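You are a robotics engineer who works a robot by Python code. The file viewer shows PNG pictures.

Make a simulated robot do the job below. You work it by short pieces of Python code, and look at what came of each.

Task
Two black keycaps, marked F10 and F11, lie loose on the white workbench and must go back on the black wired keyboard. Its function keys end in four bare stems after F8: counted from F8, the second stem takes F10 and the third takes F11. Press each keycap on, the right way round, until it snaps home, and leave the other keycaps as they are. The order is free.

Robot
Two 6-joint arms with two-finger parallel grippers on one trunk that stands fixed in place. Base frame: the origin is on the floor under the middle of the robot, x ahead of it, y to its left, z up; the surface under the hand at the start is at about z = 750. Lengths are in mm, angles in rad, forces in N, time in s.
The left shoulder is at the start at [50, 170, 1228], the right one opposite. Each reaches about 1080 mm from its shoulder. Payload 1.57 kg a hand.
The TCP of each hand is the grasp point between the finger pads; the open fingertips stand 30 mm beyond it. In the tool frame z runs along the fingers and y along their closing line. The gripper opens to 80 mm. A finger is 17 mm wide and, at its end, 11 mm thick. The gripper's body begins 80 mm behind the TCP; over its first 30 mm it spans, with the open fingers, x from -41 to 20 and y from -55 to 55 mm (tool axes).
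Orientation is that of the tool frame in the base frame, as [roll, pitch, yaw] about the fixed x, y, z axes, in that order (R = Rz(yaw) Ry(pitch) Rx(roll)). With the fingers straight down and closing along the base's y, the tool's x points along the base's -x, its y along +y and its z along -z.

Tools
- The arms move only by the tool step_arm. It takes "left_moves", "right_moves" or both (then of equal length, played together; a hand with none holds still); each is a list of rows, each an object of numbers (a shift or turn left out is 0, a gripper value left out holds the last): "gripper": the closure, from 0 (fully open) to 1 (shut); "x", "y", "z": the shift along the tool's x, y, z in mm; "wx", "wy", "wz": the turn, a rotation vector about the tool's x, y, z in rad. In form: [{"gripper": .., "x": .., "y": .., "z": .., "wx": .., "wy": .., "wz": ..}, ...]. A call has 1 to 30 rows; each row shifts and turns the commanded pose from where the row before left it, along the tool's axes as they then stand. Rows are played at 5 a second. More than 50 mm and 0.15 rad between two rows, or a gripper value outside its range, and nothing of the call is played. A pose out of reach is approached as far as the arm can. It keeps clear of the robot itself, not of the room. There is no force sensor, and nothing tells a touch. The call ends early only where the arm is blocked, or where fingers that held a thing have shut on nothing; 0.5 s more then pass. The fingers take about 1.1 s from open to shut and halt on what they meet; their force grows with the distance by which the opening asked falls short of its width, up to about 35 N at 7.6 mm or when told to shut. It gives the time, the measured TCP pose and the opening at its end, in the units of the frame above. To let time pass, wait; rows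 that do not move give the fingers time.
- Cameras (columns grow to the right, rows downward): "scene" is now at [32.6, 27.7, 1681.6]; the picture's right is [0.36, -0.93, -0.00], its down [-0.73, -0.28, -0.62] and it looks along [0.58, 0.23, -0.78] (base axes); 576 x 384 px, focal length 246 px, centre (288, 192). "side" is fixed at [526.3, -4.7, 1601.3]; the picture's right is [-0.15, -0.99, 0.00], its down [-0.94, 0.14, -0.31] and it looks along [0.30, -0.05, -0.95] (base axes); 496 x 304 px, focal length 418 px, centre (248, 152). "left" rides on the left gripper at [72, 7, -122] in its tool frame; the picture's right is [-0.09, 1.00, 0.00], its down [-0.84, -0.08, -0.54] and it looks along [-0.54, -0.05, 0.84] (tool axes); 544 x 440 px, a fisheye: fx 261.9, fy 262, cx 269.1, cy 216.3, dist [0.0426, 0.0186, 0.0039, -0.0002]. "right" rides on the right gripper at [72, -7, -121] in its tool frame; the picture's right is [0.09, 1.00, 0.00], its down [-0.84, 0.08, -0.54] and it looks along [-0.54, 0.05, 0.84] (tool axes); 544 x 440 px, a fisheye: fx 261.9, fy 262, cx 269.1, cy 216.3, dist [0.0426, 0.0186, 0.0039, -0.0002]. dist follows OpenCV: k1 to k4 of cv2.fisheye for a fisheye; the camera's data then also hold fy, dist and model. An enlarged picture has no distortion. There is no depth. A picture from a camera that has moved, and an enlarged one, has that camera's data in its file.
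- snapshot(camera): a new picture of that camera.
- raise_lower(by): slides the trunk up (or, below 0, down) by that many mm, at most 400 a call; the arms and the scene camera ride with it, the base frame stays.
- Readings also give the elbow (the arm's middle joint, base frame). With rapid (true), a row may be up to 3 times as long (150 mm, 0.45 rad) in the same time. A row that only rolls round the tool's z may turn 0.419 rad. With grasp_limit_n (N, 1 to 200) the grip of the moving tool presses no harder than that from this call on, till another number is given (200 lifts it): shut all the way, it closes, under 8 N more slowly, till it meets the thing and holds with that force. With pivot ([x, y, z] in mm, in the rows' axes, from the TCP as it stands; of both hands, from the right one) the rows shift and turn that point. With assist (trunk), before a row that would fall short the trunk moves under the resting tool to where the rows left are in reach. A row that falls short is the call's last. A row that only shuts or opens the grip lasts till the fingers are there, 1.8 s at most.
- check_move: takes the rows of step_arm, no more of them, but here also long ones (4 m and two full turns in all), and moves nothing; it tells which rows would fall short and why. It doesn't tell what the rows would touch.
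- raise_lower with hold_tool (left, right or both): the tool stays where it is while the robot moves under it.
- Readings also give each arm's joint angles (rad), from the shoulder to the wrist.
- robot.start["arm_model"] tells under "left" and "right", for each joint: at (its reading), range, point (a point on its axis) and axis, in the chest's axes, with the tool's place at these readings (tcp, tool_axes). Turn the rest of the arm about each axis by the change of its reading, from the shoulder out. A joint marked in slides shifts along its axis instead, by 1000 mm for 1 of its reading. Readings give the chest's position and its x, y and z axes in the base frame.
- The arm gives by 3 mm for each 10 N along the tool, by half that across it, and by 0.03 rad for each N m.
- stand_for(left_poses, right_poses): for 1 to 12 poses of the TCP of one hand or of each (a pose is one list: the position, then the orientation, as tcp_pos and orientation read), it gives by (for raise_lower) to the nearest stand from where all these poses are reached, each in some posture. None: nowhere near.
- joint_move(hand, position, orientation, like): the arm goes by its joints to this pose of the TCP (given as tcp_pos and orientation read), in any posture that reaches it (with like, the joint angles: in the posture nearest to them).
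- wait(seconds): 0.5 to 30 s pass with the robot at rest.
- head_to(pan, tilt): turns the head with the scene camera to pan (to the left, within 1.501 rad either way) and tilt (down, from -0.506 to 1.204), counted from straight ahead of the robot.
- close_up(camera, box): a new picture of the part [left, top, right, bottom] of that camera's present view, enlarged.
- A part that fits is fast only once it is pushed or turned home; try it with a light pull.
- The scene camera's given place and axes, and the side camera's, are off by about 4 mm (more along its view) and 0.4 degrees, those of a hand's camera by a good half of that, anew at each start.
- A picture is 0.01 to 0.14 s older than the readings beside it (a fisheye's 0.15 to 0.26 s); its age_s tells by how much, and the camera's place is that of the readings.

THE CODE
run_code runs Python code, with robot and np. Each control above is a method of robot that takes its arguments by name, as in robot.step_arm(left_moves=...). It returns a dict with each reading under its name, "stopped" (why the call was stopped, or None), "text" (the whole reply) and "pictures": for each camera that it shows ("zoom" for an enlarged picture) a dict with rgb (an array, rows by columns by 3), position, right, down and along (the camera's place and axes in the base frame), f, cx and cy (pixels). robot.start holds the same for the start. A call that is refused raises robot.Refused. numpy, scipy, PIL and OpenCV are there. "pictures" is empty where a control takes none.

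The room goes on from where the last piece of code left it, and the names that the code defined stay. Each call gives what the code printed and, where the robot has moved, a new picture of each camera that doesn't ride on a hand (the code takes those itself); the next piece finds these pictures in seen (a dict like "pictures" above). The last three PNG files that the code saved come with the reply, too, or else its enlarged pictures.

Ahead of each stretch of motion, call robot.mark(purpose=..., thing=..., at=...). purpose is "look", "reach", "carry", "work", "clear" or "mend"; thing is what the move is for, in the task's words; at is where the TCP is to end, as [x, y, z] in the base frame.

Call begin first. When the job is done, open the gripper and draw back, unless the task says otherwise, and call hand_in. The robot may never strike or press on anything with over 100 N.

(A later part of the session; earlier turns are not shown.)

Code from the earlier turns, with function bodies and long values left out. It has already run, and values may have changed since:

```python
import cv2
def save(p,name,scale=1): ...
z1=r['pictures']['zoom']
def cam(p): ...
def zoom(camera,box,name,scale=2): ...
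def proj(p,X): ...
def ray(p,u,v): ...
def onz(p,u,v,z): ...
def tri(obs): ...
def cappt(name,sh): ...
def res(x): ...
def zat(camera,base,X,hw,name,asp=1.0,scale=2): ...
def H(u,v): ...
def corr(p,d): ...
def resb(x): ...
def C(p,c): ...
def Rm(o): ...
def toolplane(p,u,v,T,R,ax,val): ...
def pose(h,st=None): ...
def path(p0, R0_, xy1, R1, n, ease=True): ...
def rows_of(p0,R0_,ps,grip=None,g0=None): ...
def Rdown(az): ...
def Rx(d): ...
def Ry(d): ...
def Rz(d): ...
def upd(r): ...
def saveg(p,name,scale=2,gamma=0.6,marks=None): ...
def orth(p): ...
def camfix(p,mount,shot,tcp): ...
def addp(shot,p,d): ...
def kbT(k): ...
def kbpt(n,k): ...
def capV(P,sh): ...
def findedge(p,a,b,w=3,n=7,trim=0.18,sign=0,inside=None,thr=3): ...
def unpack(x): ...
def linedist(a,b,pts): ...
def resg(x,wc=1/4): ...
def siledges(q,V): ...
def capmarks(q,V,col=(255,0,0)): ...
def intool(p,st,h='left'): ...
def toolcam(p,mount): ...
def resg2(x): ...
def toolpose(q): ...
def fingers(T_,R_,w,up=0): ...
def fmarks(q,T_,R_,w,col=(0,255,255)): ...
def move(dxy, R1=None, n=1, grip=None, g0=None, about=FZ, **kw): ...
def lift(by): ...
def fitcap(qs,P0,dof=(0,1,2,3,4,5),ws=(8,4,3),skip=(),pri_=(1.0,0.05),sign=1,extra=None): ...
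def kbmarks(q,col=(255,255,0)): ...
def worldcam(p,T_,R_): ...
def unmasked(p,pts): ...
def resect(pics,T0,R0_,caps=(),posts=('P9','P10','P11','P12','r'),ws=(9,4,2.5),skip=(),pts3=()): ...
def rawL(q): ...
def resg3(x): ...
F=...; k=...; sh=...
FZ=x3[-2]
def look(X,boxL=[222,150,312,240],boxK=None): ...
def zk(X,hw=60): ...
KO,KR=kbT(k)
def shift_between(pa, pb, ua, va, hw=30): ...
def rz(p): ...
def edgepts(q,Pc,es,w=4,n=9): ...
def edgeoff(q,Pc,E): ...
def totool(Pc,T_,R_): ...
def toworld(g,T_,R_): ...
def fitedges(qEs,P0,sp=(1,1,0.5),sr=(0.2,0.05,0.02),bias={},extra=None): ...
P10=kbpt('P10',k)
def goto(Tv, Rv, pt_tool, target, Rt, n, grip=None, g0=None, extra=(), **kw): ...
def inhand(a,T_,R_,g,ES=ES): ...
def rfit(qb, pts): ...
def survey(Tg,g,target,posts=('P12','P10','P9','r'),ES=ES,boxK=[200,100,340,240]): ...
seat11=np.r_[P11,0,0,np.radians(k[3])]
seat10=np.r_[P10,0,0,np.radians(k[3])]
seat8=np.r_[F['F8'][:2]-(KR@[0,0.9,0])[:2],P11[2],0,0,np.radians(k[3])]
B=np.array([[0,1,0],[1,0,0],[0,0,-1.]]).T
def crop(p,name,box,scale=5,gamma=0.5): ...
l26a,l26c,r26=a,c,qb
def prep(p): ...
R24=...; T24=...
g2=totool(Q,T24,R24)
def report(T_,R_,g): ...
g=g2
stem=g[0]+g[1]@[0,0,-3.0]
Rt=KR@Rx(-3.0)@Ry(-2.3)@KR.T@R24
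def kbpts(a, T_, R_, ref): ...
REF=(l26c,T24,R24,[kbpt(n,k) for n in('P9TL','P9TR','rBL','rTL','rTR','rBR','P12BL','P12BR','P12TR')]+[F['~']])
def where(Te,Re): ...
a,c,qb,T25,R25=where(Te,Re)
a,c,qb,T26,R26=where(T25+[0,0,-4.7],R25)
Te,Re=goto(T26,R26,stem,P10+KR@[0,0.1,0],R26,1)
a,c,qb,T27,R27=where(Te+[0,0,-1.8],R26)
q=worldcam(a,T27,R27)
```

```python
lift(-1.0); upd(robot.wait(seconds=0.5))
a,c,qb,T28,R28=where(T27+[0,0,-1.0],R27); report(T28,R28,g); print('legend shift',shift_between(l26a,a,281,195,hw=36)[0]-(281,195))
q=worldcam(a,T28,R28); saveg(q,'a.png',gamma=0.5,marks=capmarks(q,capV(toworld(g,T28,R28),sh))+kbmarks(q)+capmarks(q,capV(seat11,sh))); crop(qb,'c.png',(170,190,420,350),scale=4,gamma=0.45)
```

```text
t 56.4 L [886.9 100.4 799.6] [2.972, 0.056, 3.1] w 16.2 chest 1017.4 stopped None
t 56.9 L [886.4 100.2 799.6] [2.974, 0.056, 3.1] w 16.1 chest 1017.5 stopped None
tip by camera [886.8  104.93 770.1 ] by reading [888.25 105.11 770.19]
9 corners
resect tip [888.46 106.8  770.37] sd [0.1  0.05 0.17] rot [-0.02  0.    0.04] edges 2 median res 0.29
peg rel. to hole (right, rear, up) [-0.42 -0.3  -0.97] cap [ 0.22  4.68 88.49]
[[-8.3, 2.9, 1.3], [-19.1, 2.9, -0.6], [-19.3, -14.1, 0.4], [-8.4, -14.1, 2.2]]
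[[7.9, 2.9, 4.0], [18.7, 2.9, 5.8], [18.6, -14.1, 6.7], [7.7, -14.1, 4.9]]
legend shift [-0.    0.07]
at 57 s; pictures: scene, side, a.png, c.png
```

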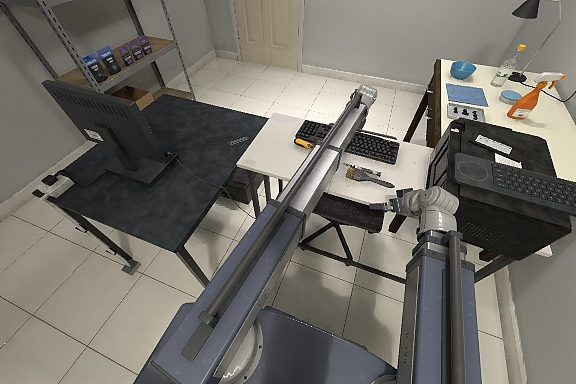

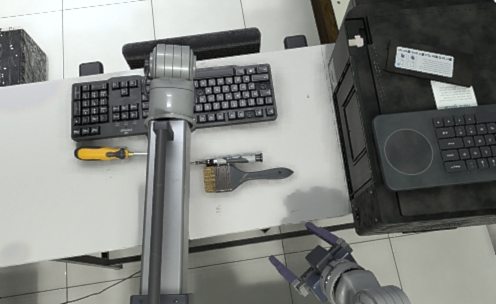

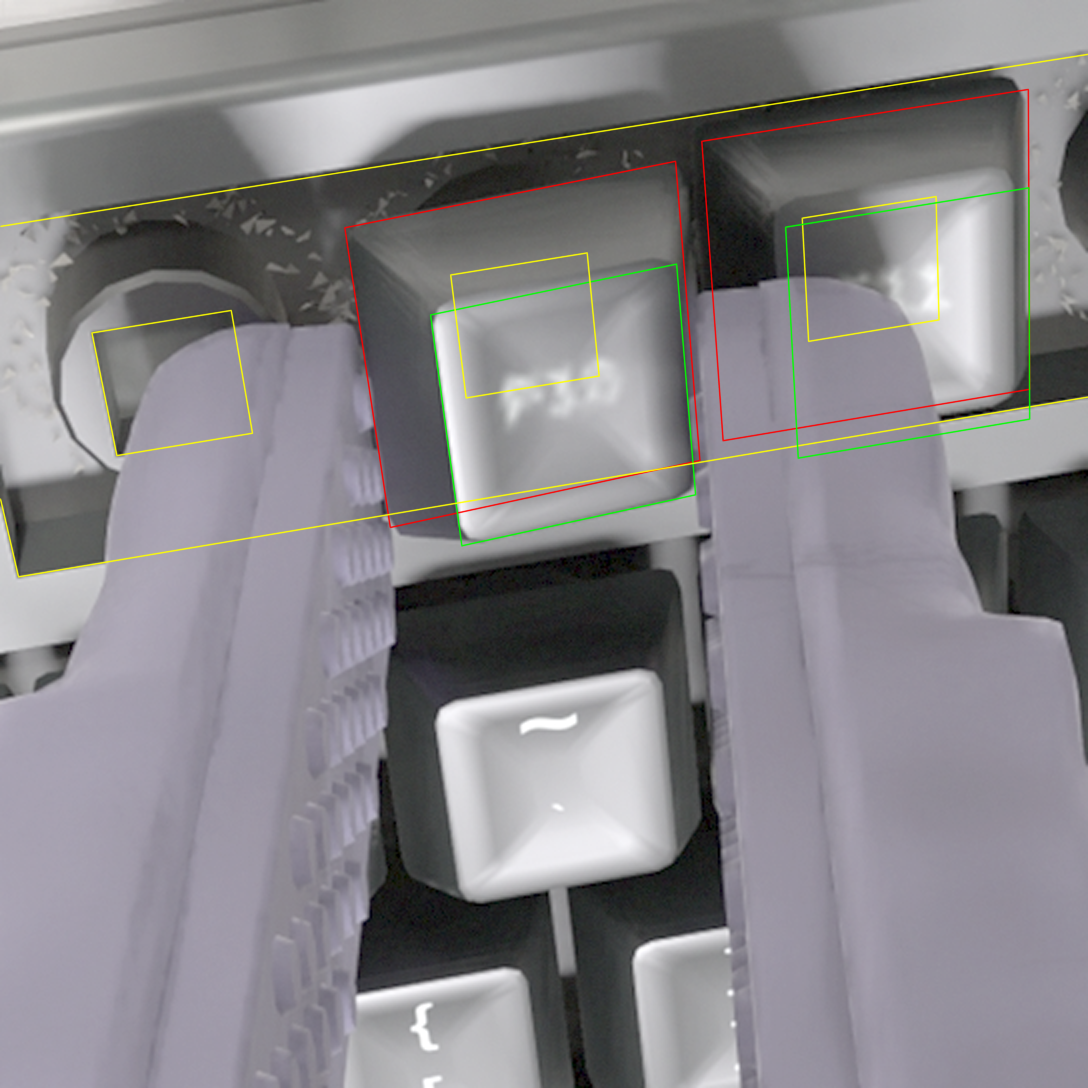

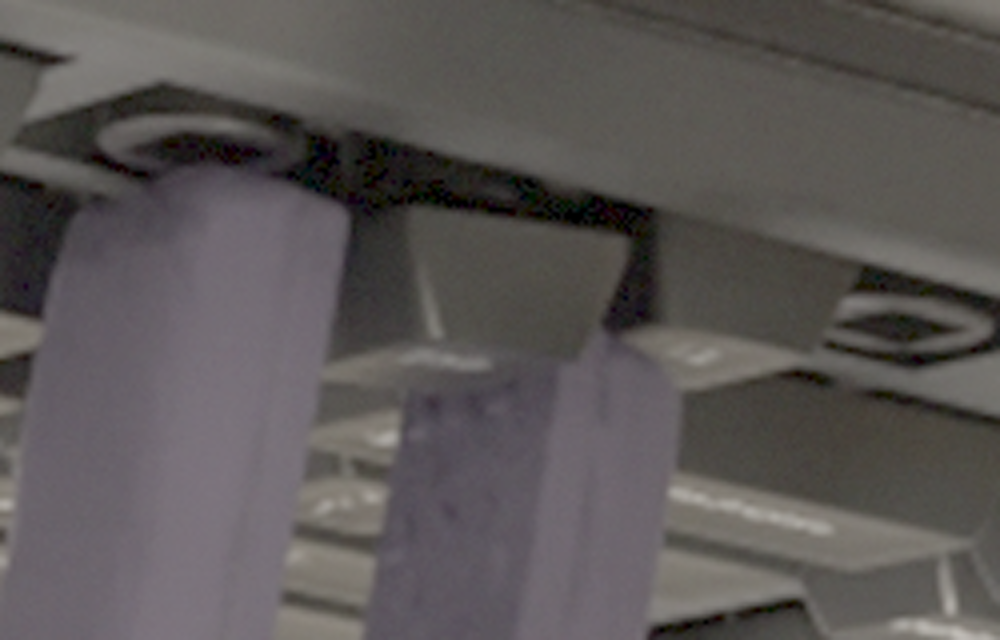

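```python
upd(robot.step_arm(left_moves=[{'gripper':1-20.2/80},{},{}]))
a,c,qb,T29,R29=where(T28,R28)
q=worldcam(a,T29,R29); saveg(q,'a.png',gamma=0.5,marks=capmarks(q,capV(seat10+[0,0,1.6,0,0,0],sh))+kbmarks(q)); crop(qb,'c.png',(170,190,420,350),scale=4,gamma=0.45)
```

```text
t 57.7 L [886.7 100.2 799.6] [2.974, 0.056, 3.1] w 20.4 chest 1017.5 stopped None
tip by camera [887.15 104.81 770.12] by reading [888.55 105.11 770.19]
8 corners
resect tip [888.34 106.21 770.19] sd [0.13 0.07 0.21] rot [-0.02  0.01  0.11] edges 2 median res 0.27
at 58 s; pictures: scene, side, a.png, c.png
```

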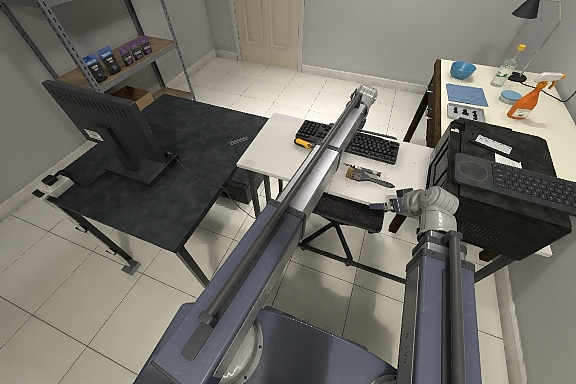

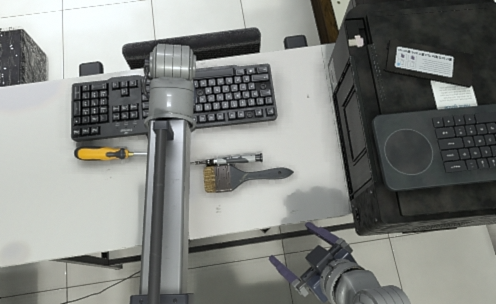

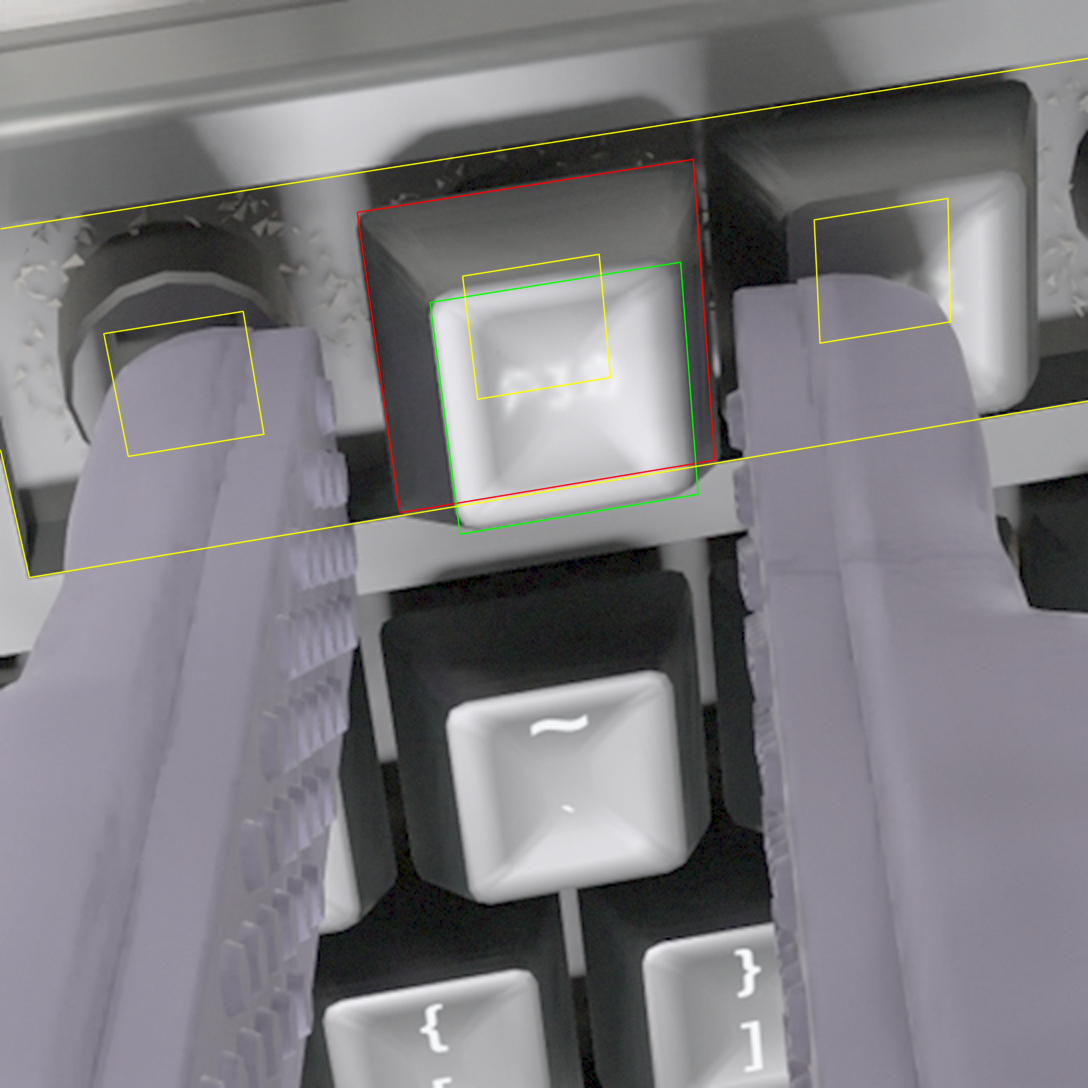

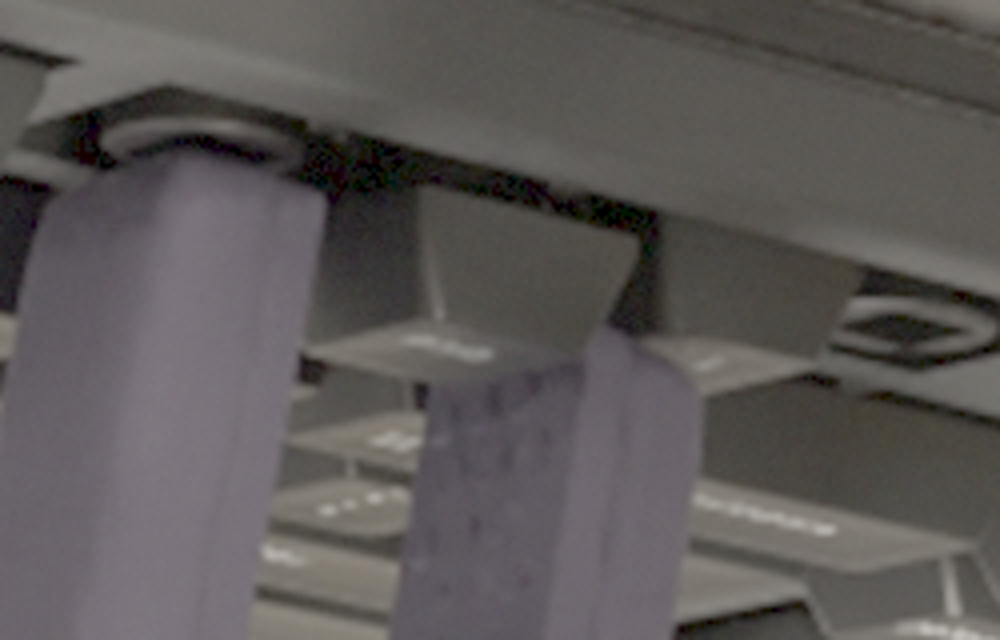

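```python
HELD=None
robot.mark(purpose='work',thing='F10 keycap',at=(P10+KR@[-0.8,0.5,4.8+FZ]).tolist())
lift(14)
Te,Re=goto(T29+[0,0.3,14],R29,np.array([0,0,FZ]),P10+KR@[-0.7,0.5,0],KR@B,3,grip=1.0,extra=[{'gripper':1.0}])
print('expected tip',KR.T@(Te+FZ*Re[:,2]-P10))
a,c,qb,T30,R30=where(Te,Re); print('tip',KR.T@(T30+FZ*R30[:,2]-P10))
q=worldcam(a,T30,R30); saveg(q,'a.png',gamma=0.5,marks=capmarks(q,capV(seat10+[0,0,1.6,0,0,0],sh))+capmarks(q,capV(seat11,sh))+kbmarks(q)); crop(qb,'c.png',(170,190,420,350),scale=4,gamma=0.45)
```

```text
t 58.4 L [886.6 101.8 813.9] [2.972, 0.056, 3.1] w 20.4 chest 1031.7 stopped None
t 59.4 L [882.5 105.9 810.1] [3.137, -0.001, 3.105] w 0.0 chest 1030.7 stopped None
expected tip [-0.7   0.5  14.35]
tip by camera [881.31 106.94 779.47] by reading [882.48 106.04 780.22]
8 corners
resect tip [882.37 107.33 780.14] sd [0.11 0.06 0.21] rot [ 0.03 -0.   -0.09] edges 2 median res 0.19
tip [-0.14  0.58 14.14]
at 59 s; pictures: scene, side, a.png, c.png
```

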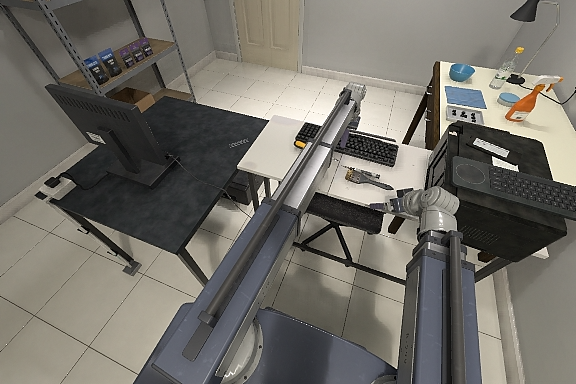

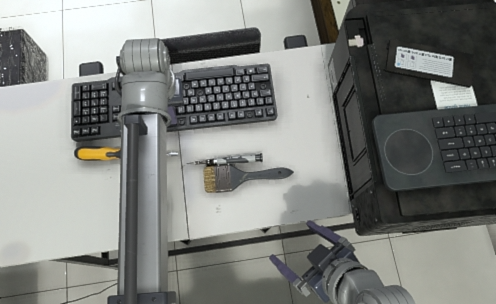

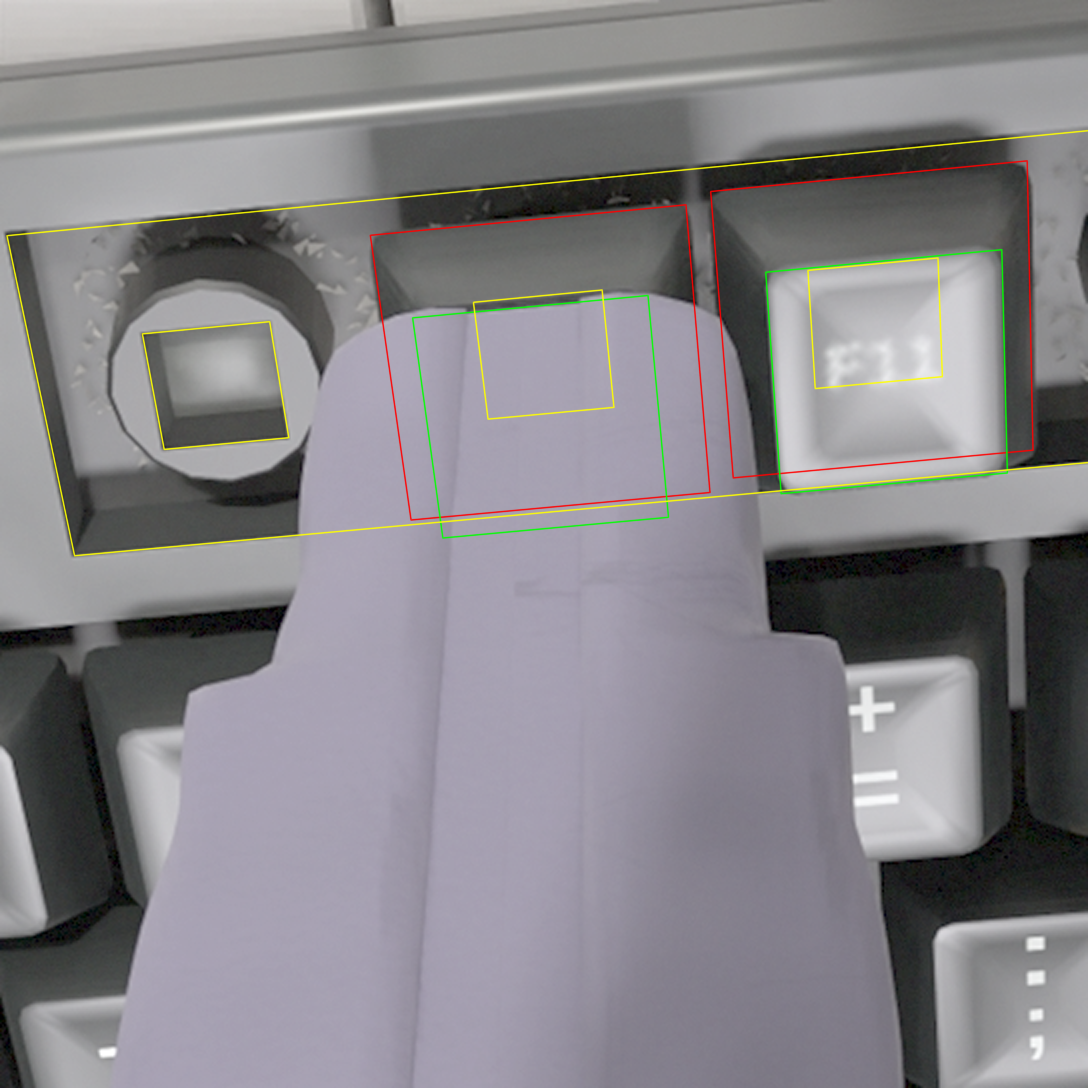

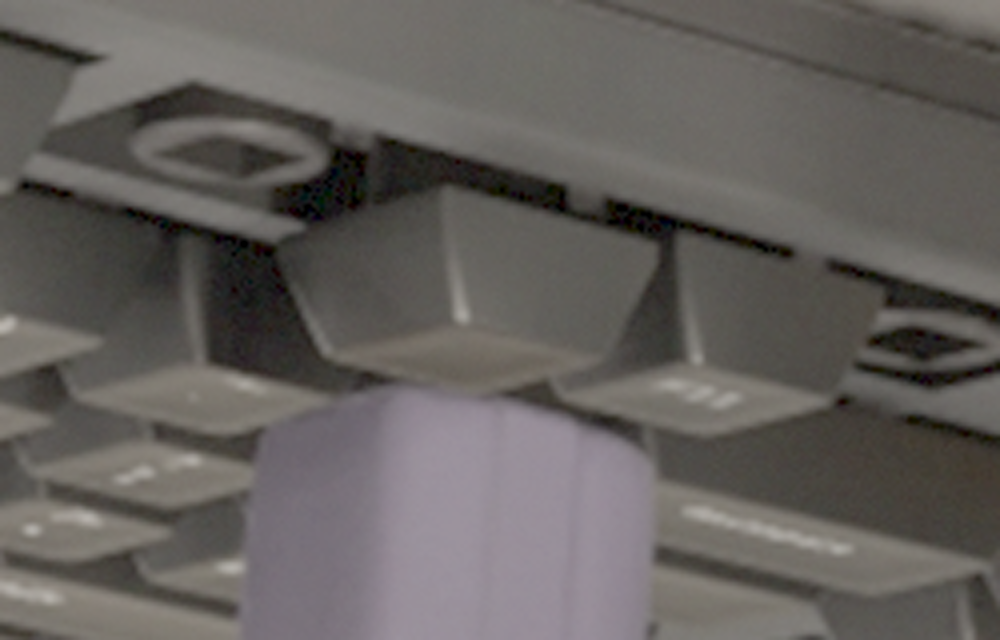

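```python
lift(-14.0); upd(robot.wait(seconds=0.5))
a,c,qb,T31,R31=where(T30+[0,0,-9.5],R30); print('tip',KR.T@(T31+FZ*R31[:,2]-P10))
crop(qb,'b.png',(170,190,420,350),scale=4,gamma=0.45)
robot.mark(purpose='clear',thing='F10 keycap',at=(T30+[0,0,16]).tolist())
lift(30)
a,c,qb,T32,R32=where(T30+[0,0,16],R30); print('tip',KR.T@(T32+FZ*R32[:,2]-P10))
a=robot.close_up(camera='left',box=[195,115,315,200])['pictures']['zoom']
q=worldcam(a,T32,R32); saveg(q,'a.png',gamma=0.6,marks=capmarks(q,capV(seat10,sh))+capmarks(q,capV(seat11,sh))+capmarks(q,capV(seat8,sh))); crop(qb,'c.png',(90,180,460,340),scale=3,gamma=0.45); r32=qb
```

```text
t 60.4 L [882.7 104.7 801.9] [3.137, -0.001, 3.105] w 1.2 chest 1022.0 stopped the arm was blocked; the commanded pose is now the measured one
t 61.1 L [882.8 105.2 801.9] [3.137, -0.001, 3.105] w 0.0 chest 1022.0 stopped None
tip by camera [881.31 106.55 771.37] by reading [882.78 105.34 772.02]
0 corners
resect tip [882.44 107.32 770.68] sd [0.46 1.   0.9 ] rot [ 0. -0. -0.] edges 1 median res 0.03
tip [-0.14  0.51  4.68]
t 62.2 L [883.2 106.1 832.1] [3.137, -0.001, 3.105] w 0.0 chest 1051.6 stopped None
tip by camera [881.55 107.33 800.94] by reading [883.18 106.24 802.22]
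5 corners
resect tip [882.02 104.61 800.94] sd [0.55 0.26 1.3 ] rot [ 0.   -0.    0.01] edges 2 median res 0.11
tip [-2.87  0.84 34.94]
at 62 s; pictures: scene, side, b.png, a.png, c.png
```

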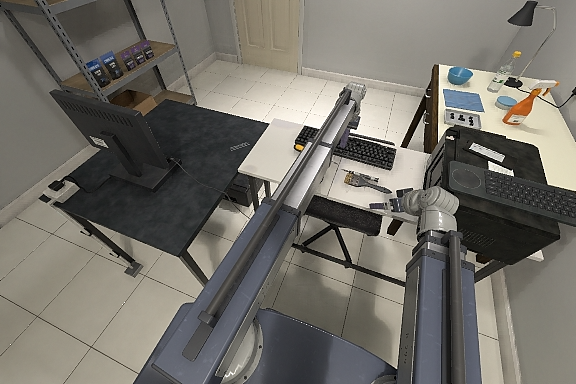

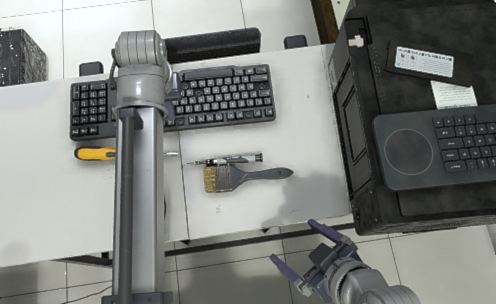

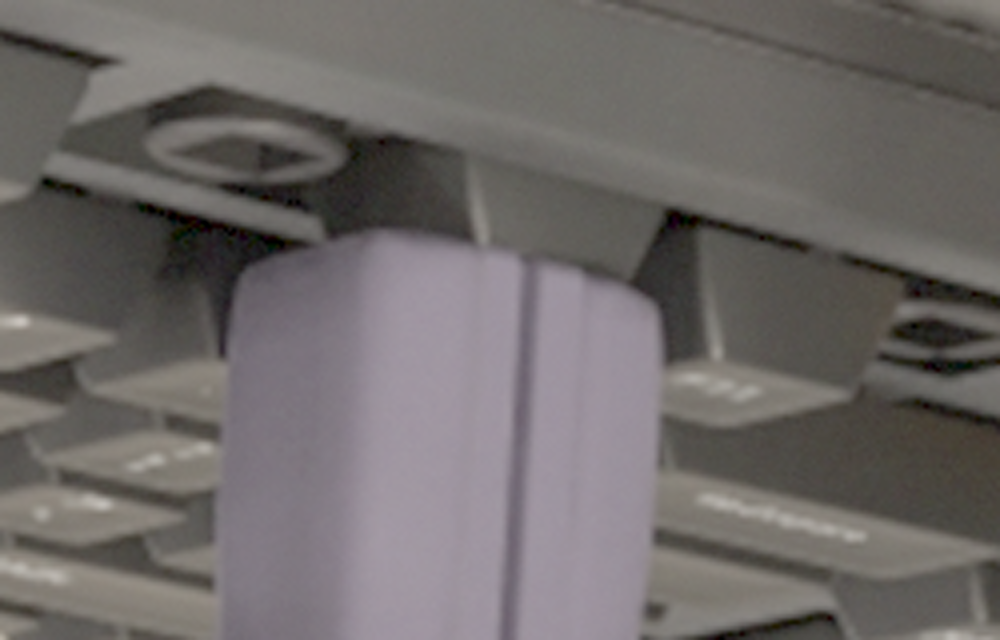

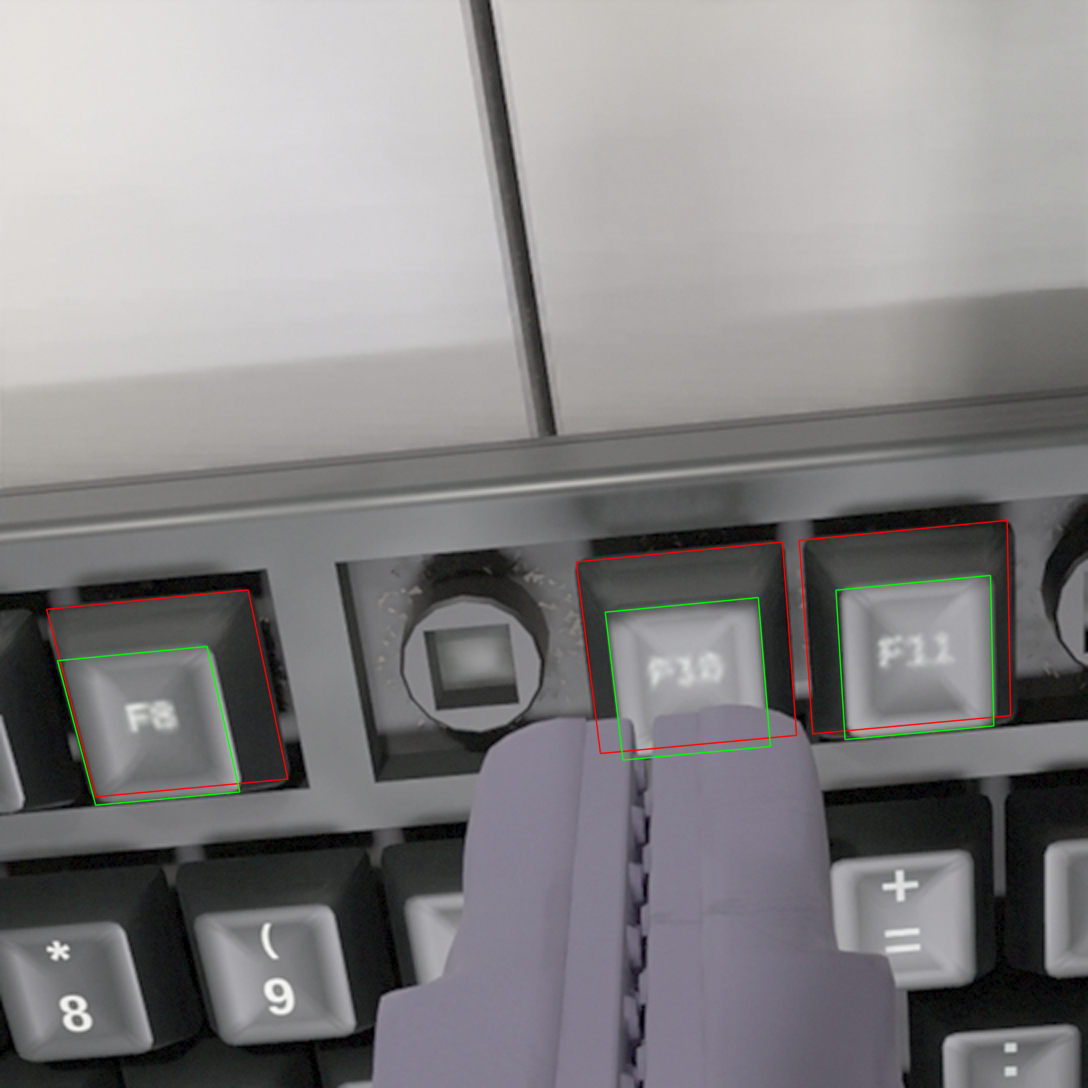

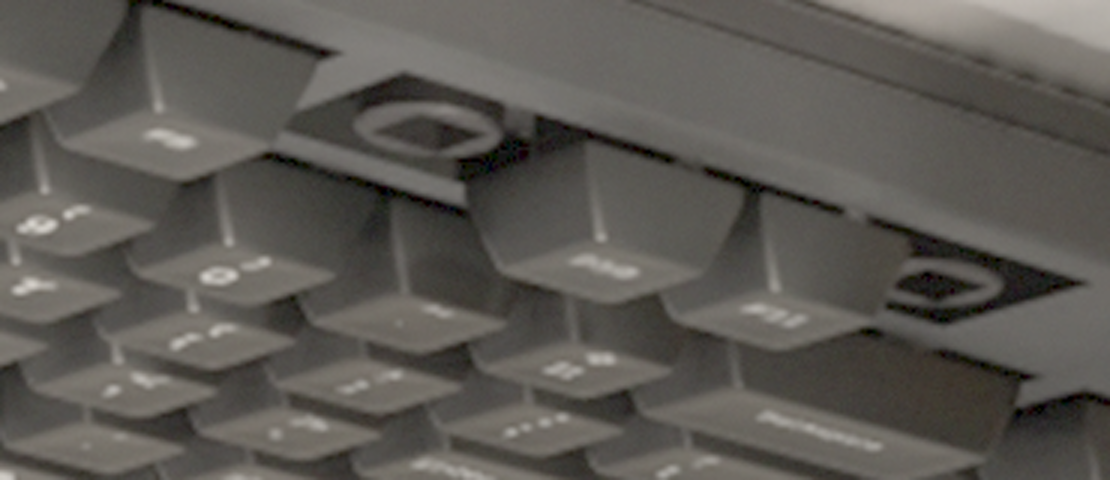

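```python
Tn,Rn=pose('left')
robot.mark(purpose='clear',thing='F10 keycap',at=(Tn+[-50,50,90]).tolist())
lift(90); Tn,Rn=pose('left')
Te,Re=goto(Tn,Rn,np.zeros(3),Tn+[-50,50,0],Rn,4,grip=0.0,extra=[{'gripper':0.0}])
Lb=robot.snapshot(camera='left')['pictures']['left']; Rb=robot.snapshot(camera='right')['pictures']['right']
fa=zat('left',Lb,KO+KR@[-15,-5,6],62,'a.png'); saveg(fa,'a.png',gamma=0.7)
fb=zat('right',Rb,KO+KR@[-15,0,6],16,'b.png'); saveg(fb,'b.png',gamma=0.55)
fc=zoom('side',[70,50,290,200],'c.png')
for nm,uv in(('keyboard right end',(420,120)),('keyboard F5-F8',(305,137)),('small screwdriver',(370,220)),('brush',(340,258))):
    w,sc=shift_between(z1,fc,*uv,hw=24); print(nm,(w-uv)*880/z1['f'],round(float(sc),2))
```

```text
t 63.8 L [883.1 105.4 920.2] [3.137, -0.001, 3.105] w 0.0 chest 1141.2 stopped None
t 65.0 L [832.9 156.6 920.6] [3.139, -0.001, 3.105] w 80.2 chest 1141.2 stopped None
keyboard right end [-2.99  1.13] 0.98
keyboard F5-F8 [-3.09  0.76] 0.98
small screwdriver [0.07 0.05] 0.99
brush [ 0.01 -0.04] 0.92
at 65 s; pictures: scene, side, a.png, b.png, c.png
```

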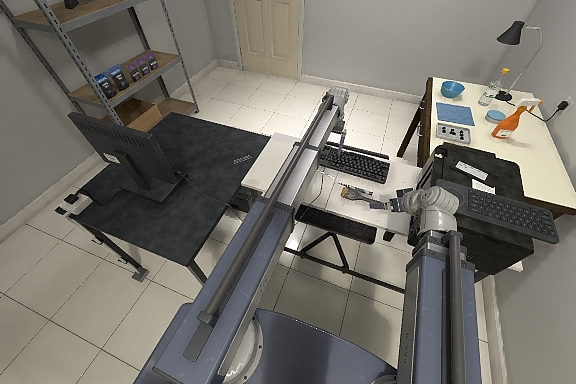

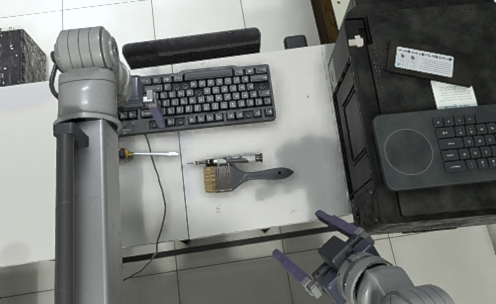

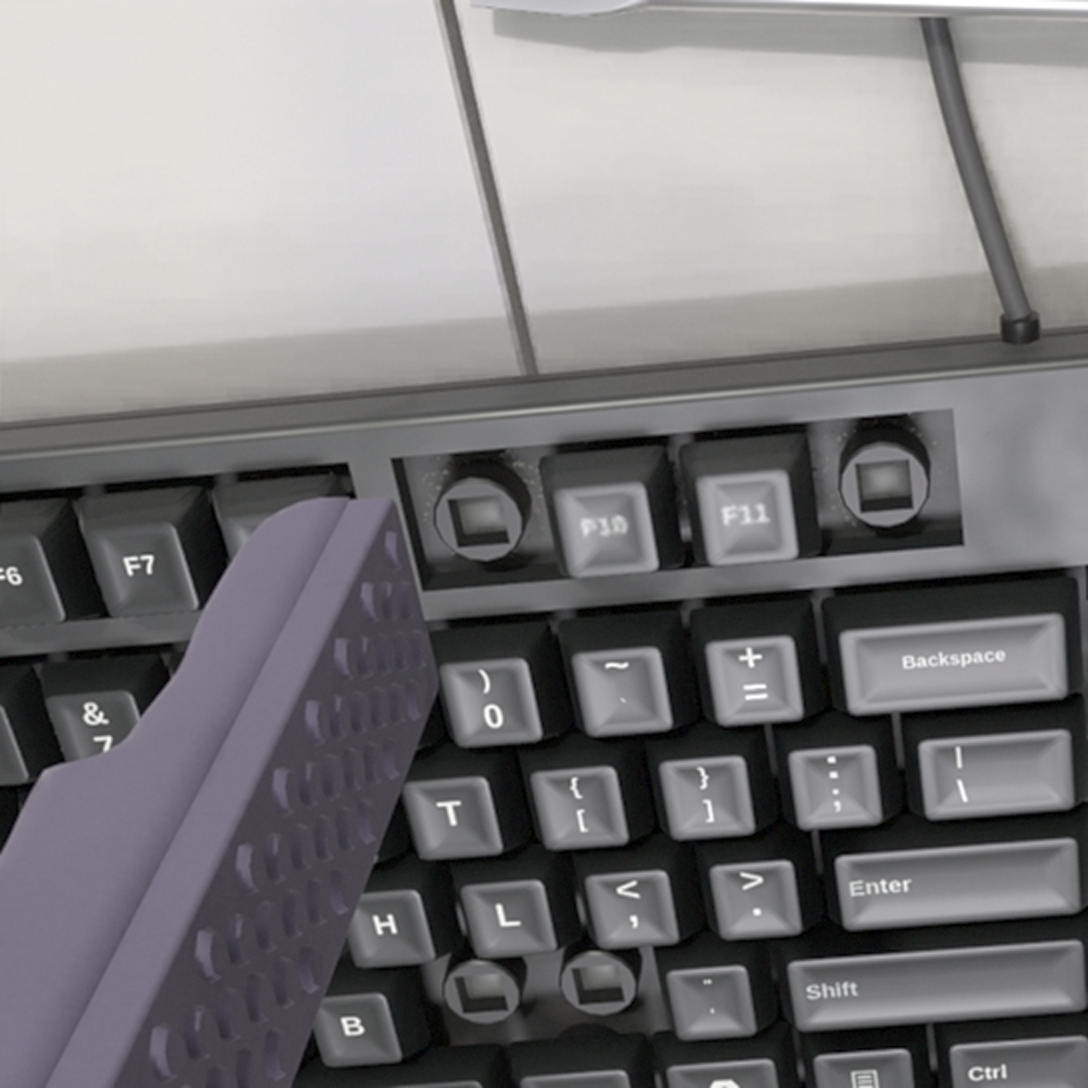

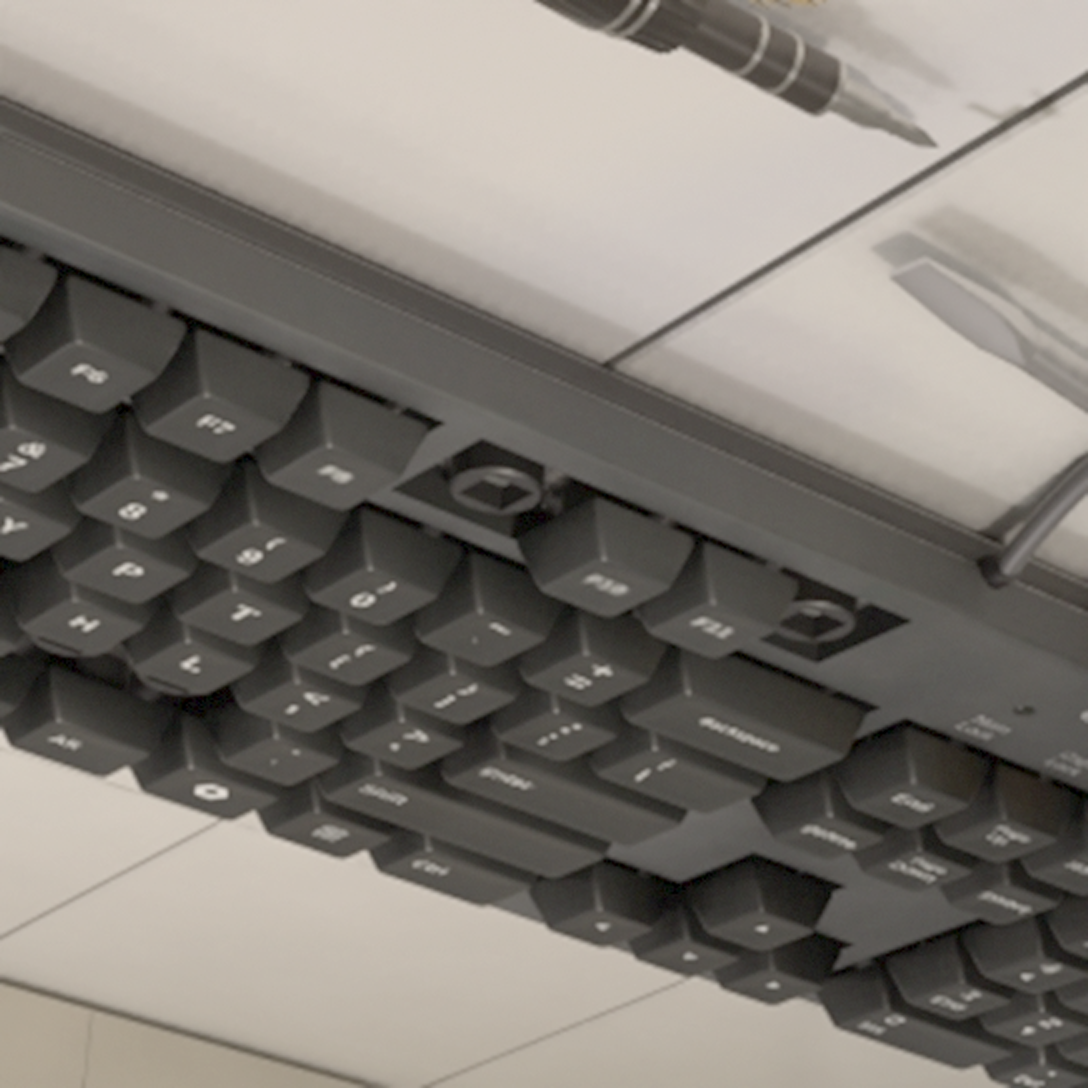

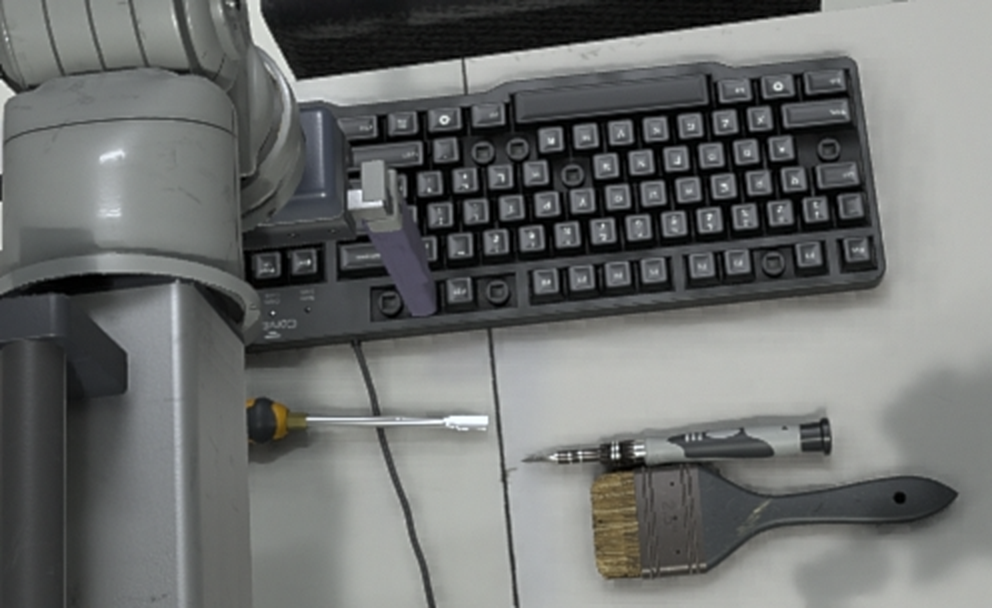

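Request:
hand_in()

```text
Handed in.
```

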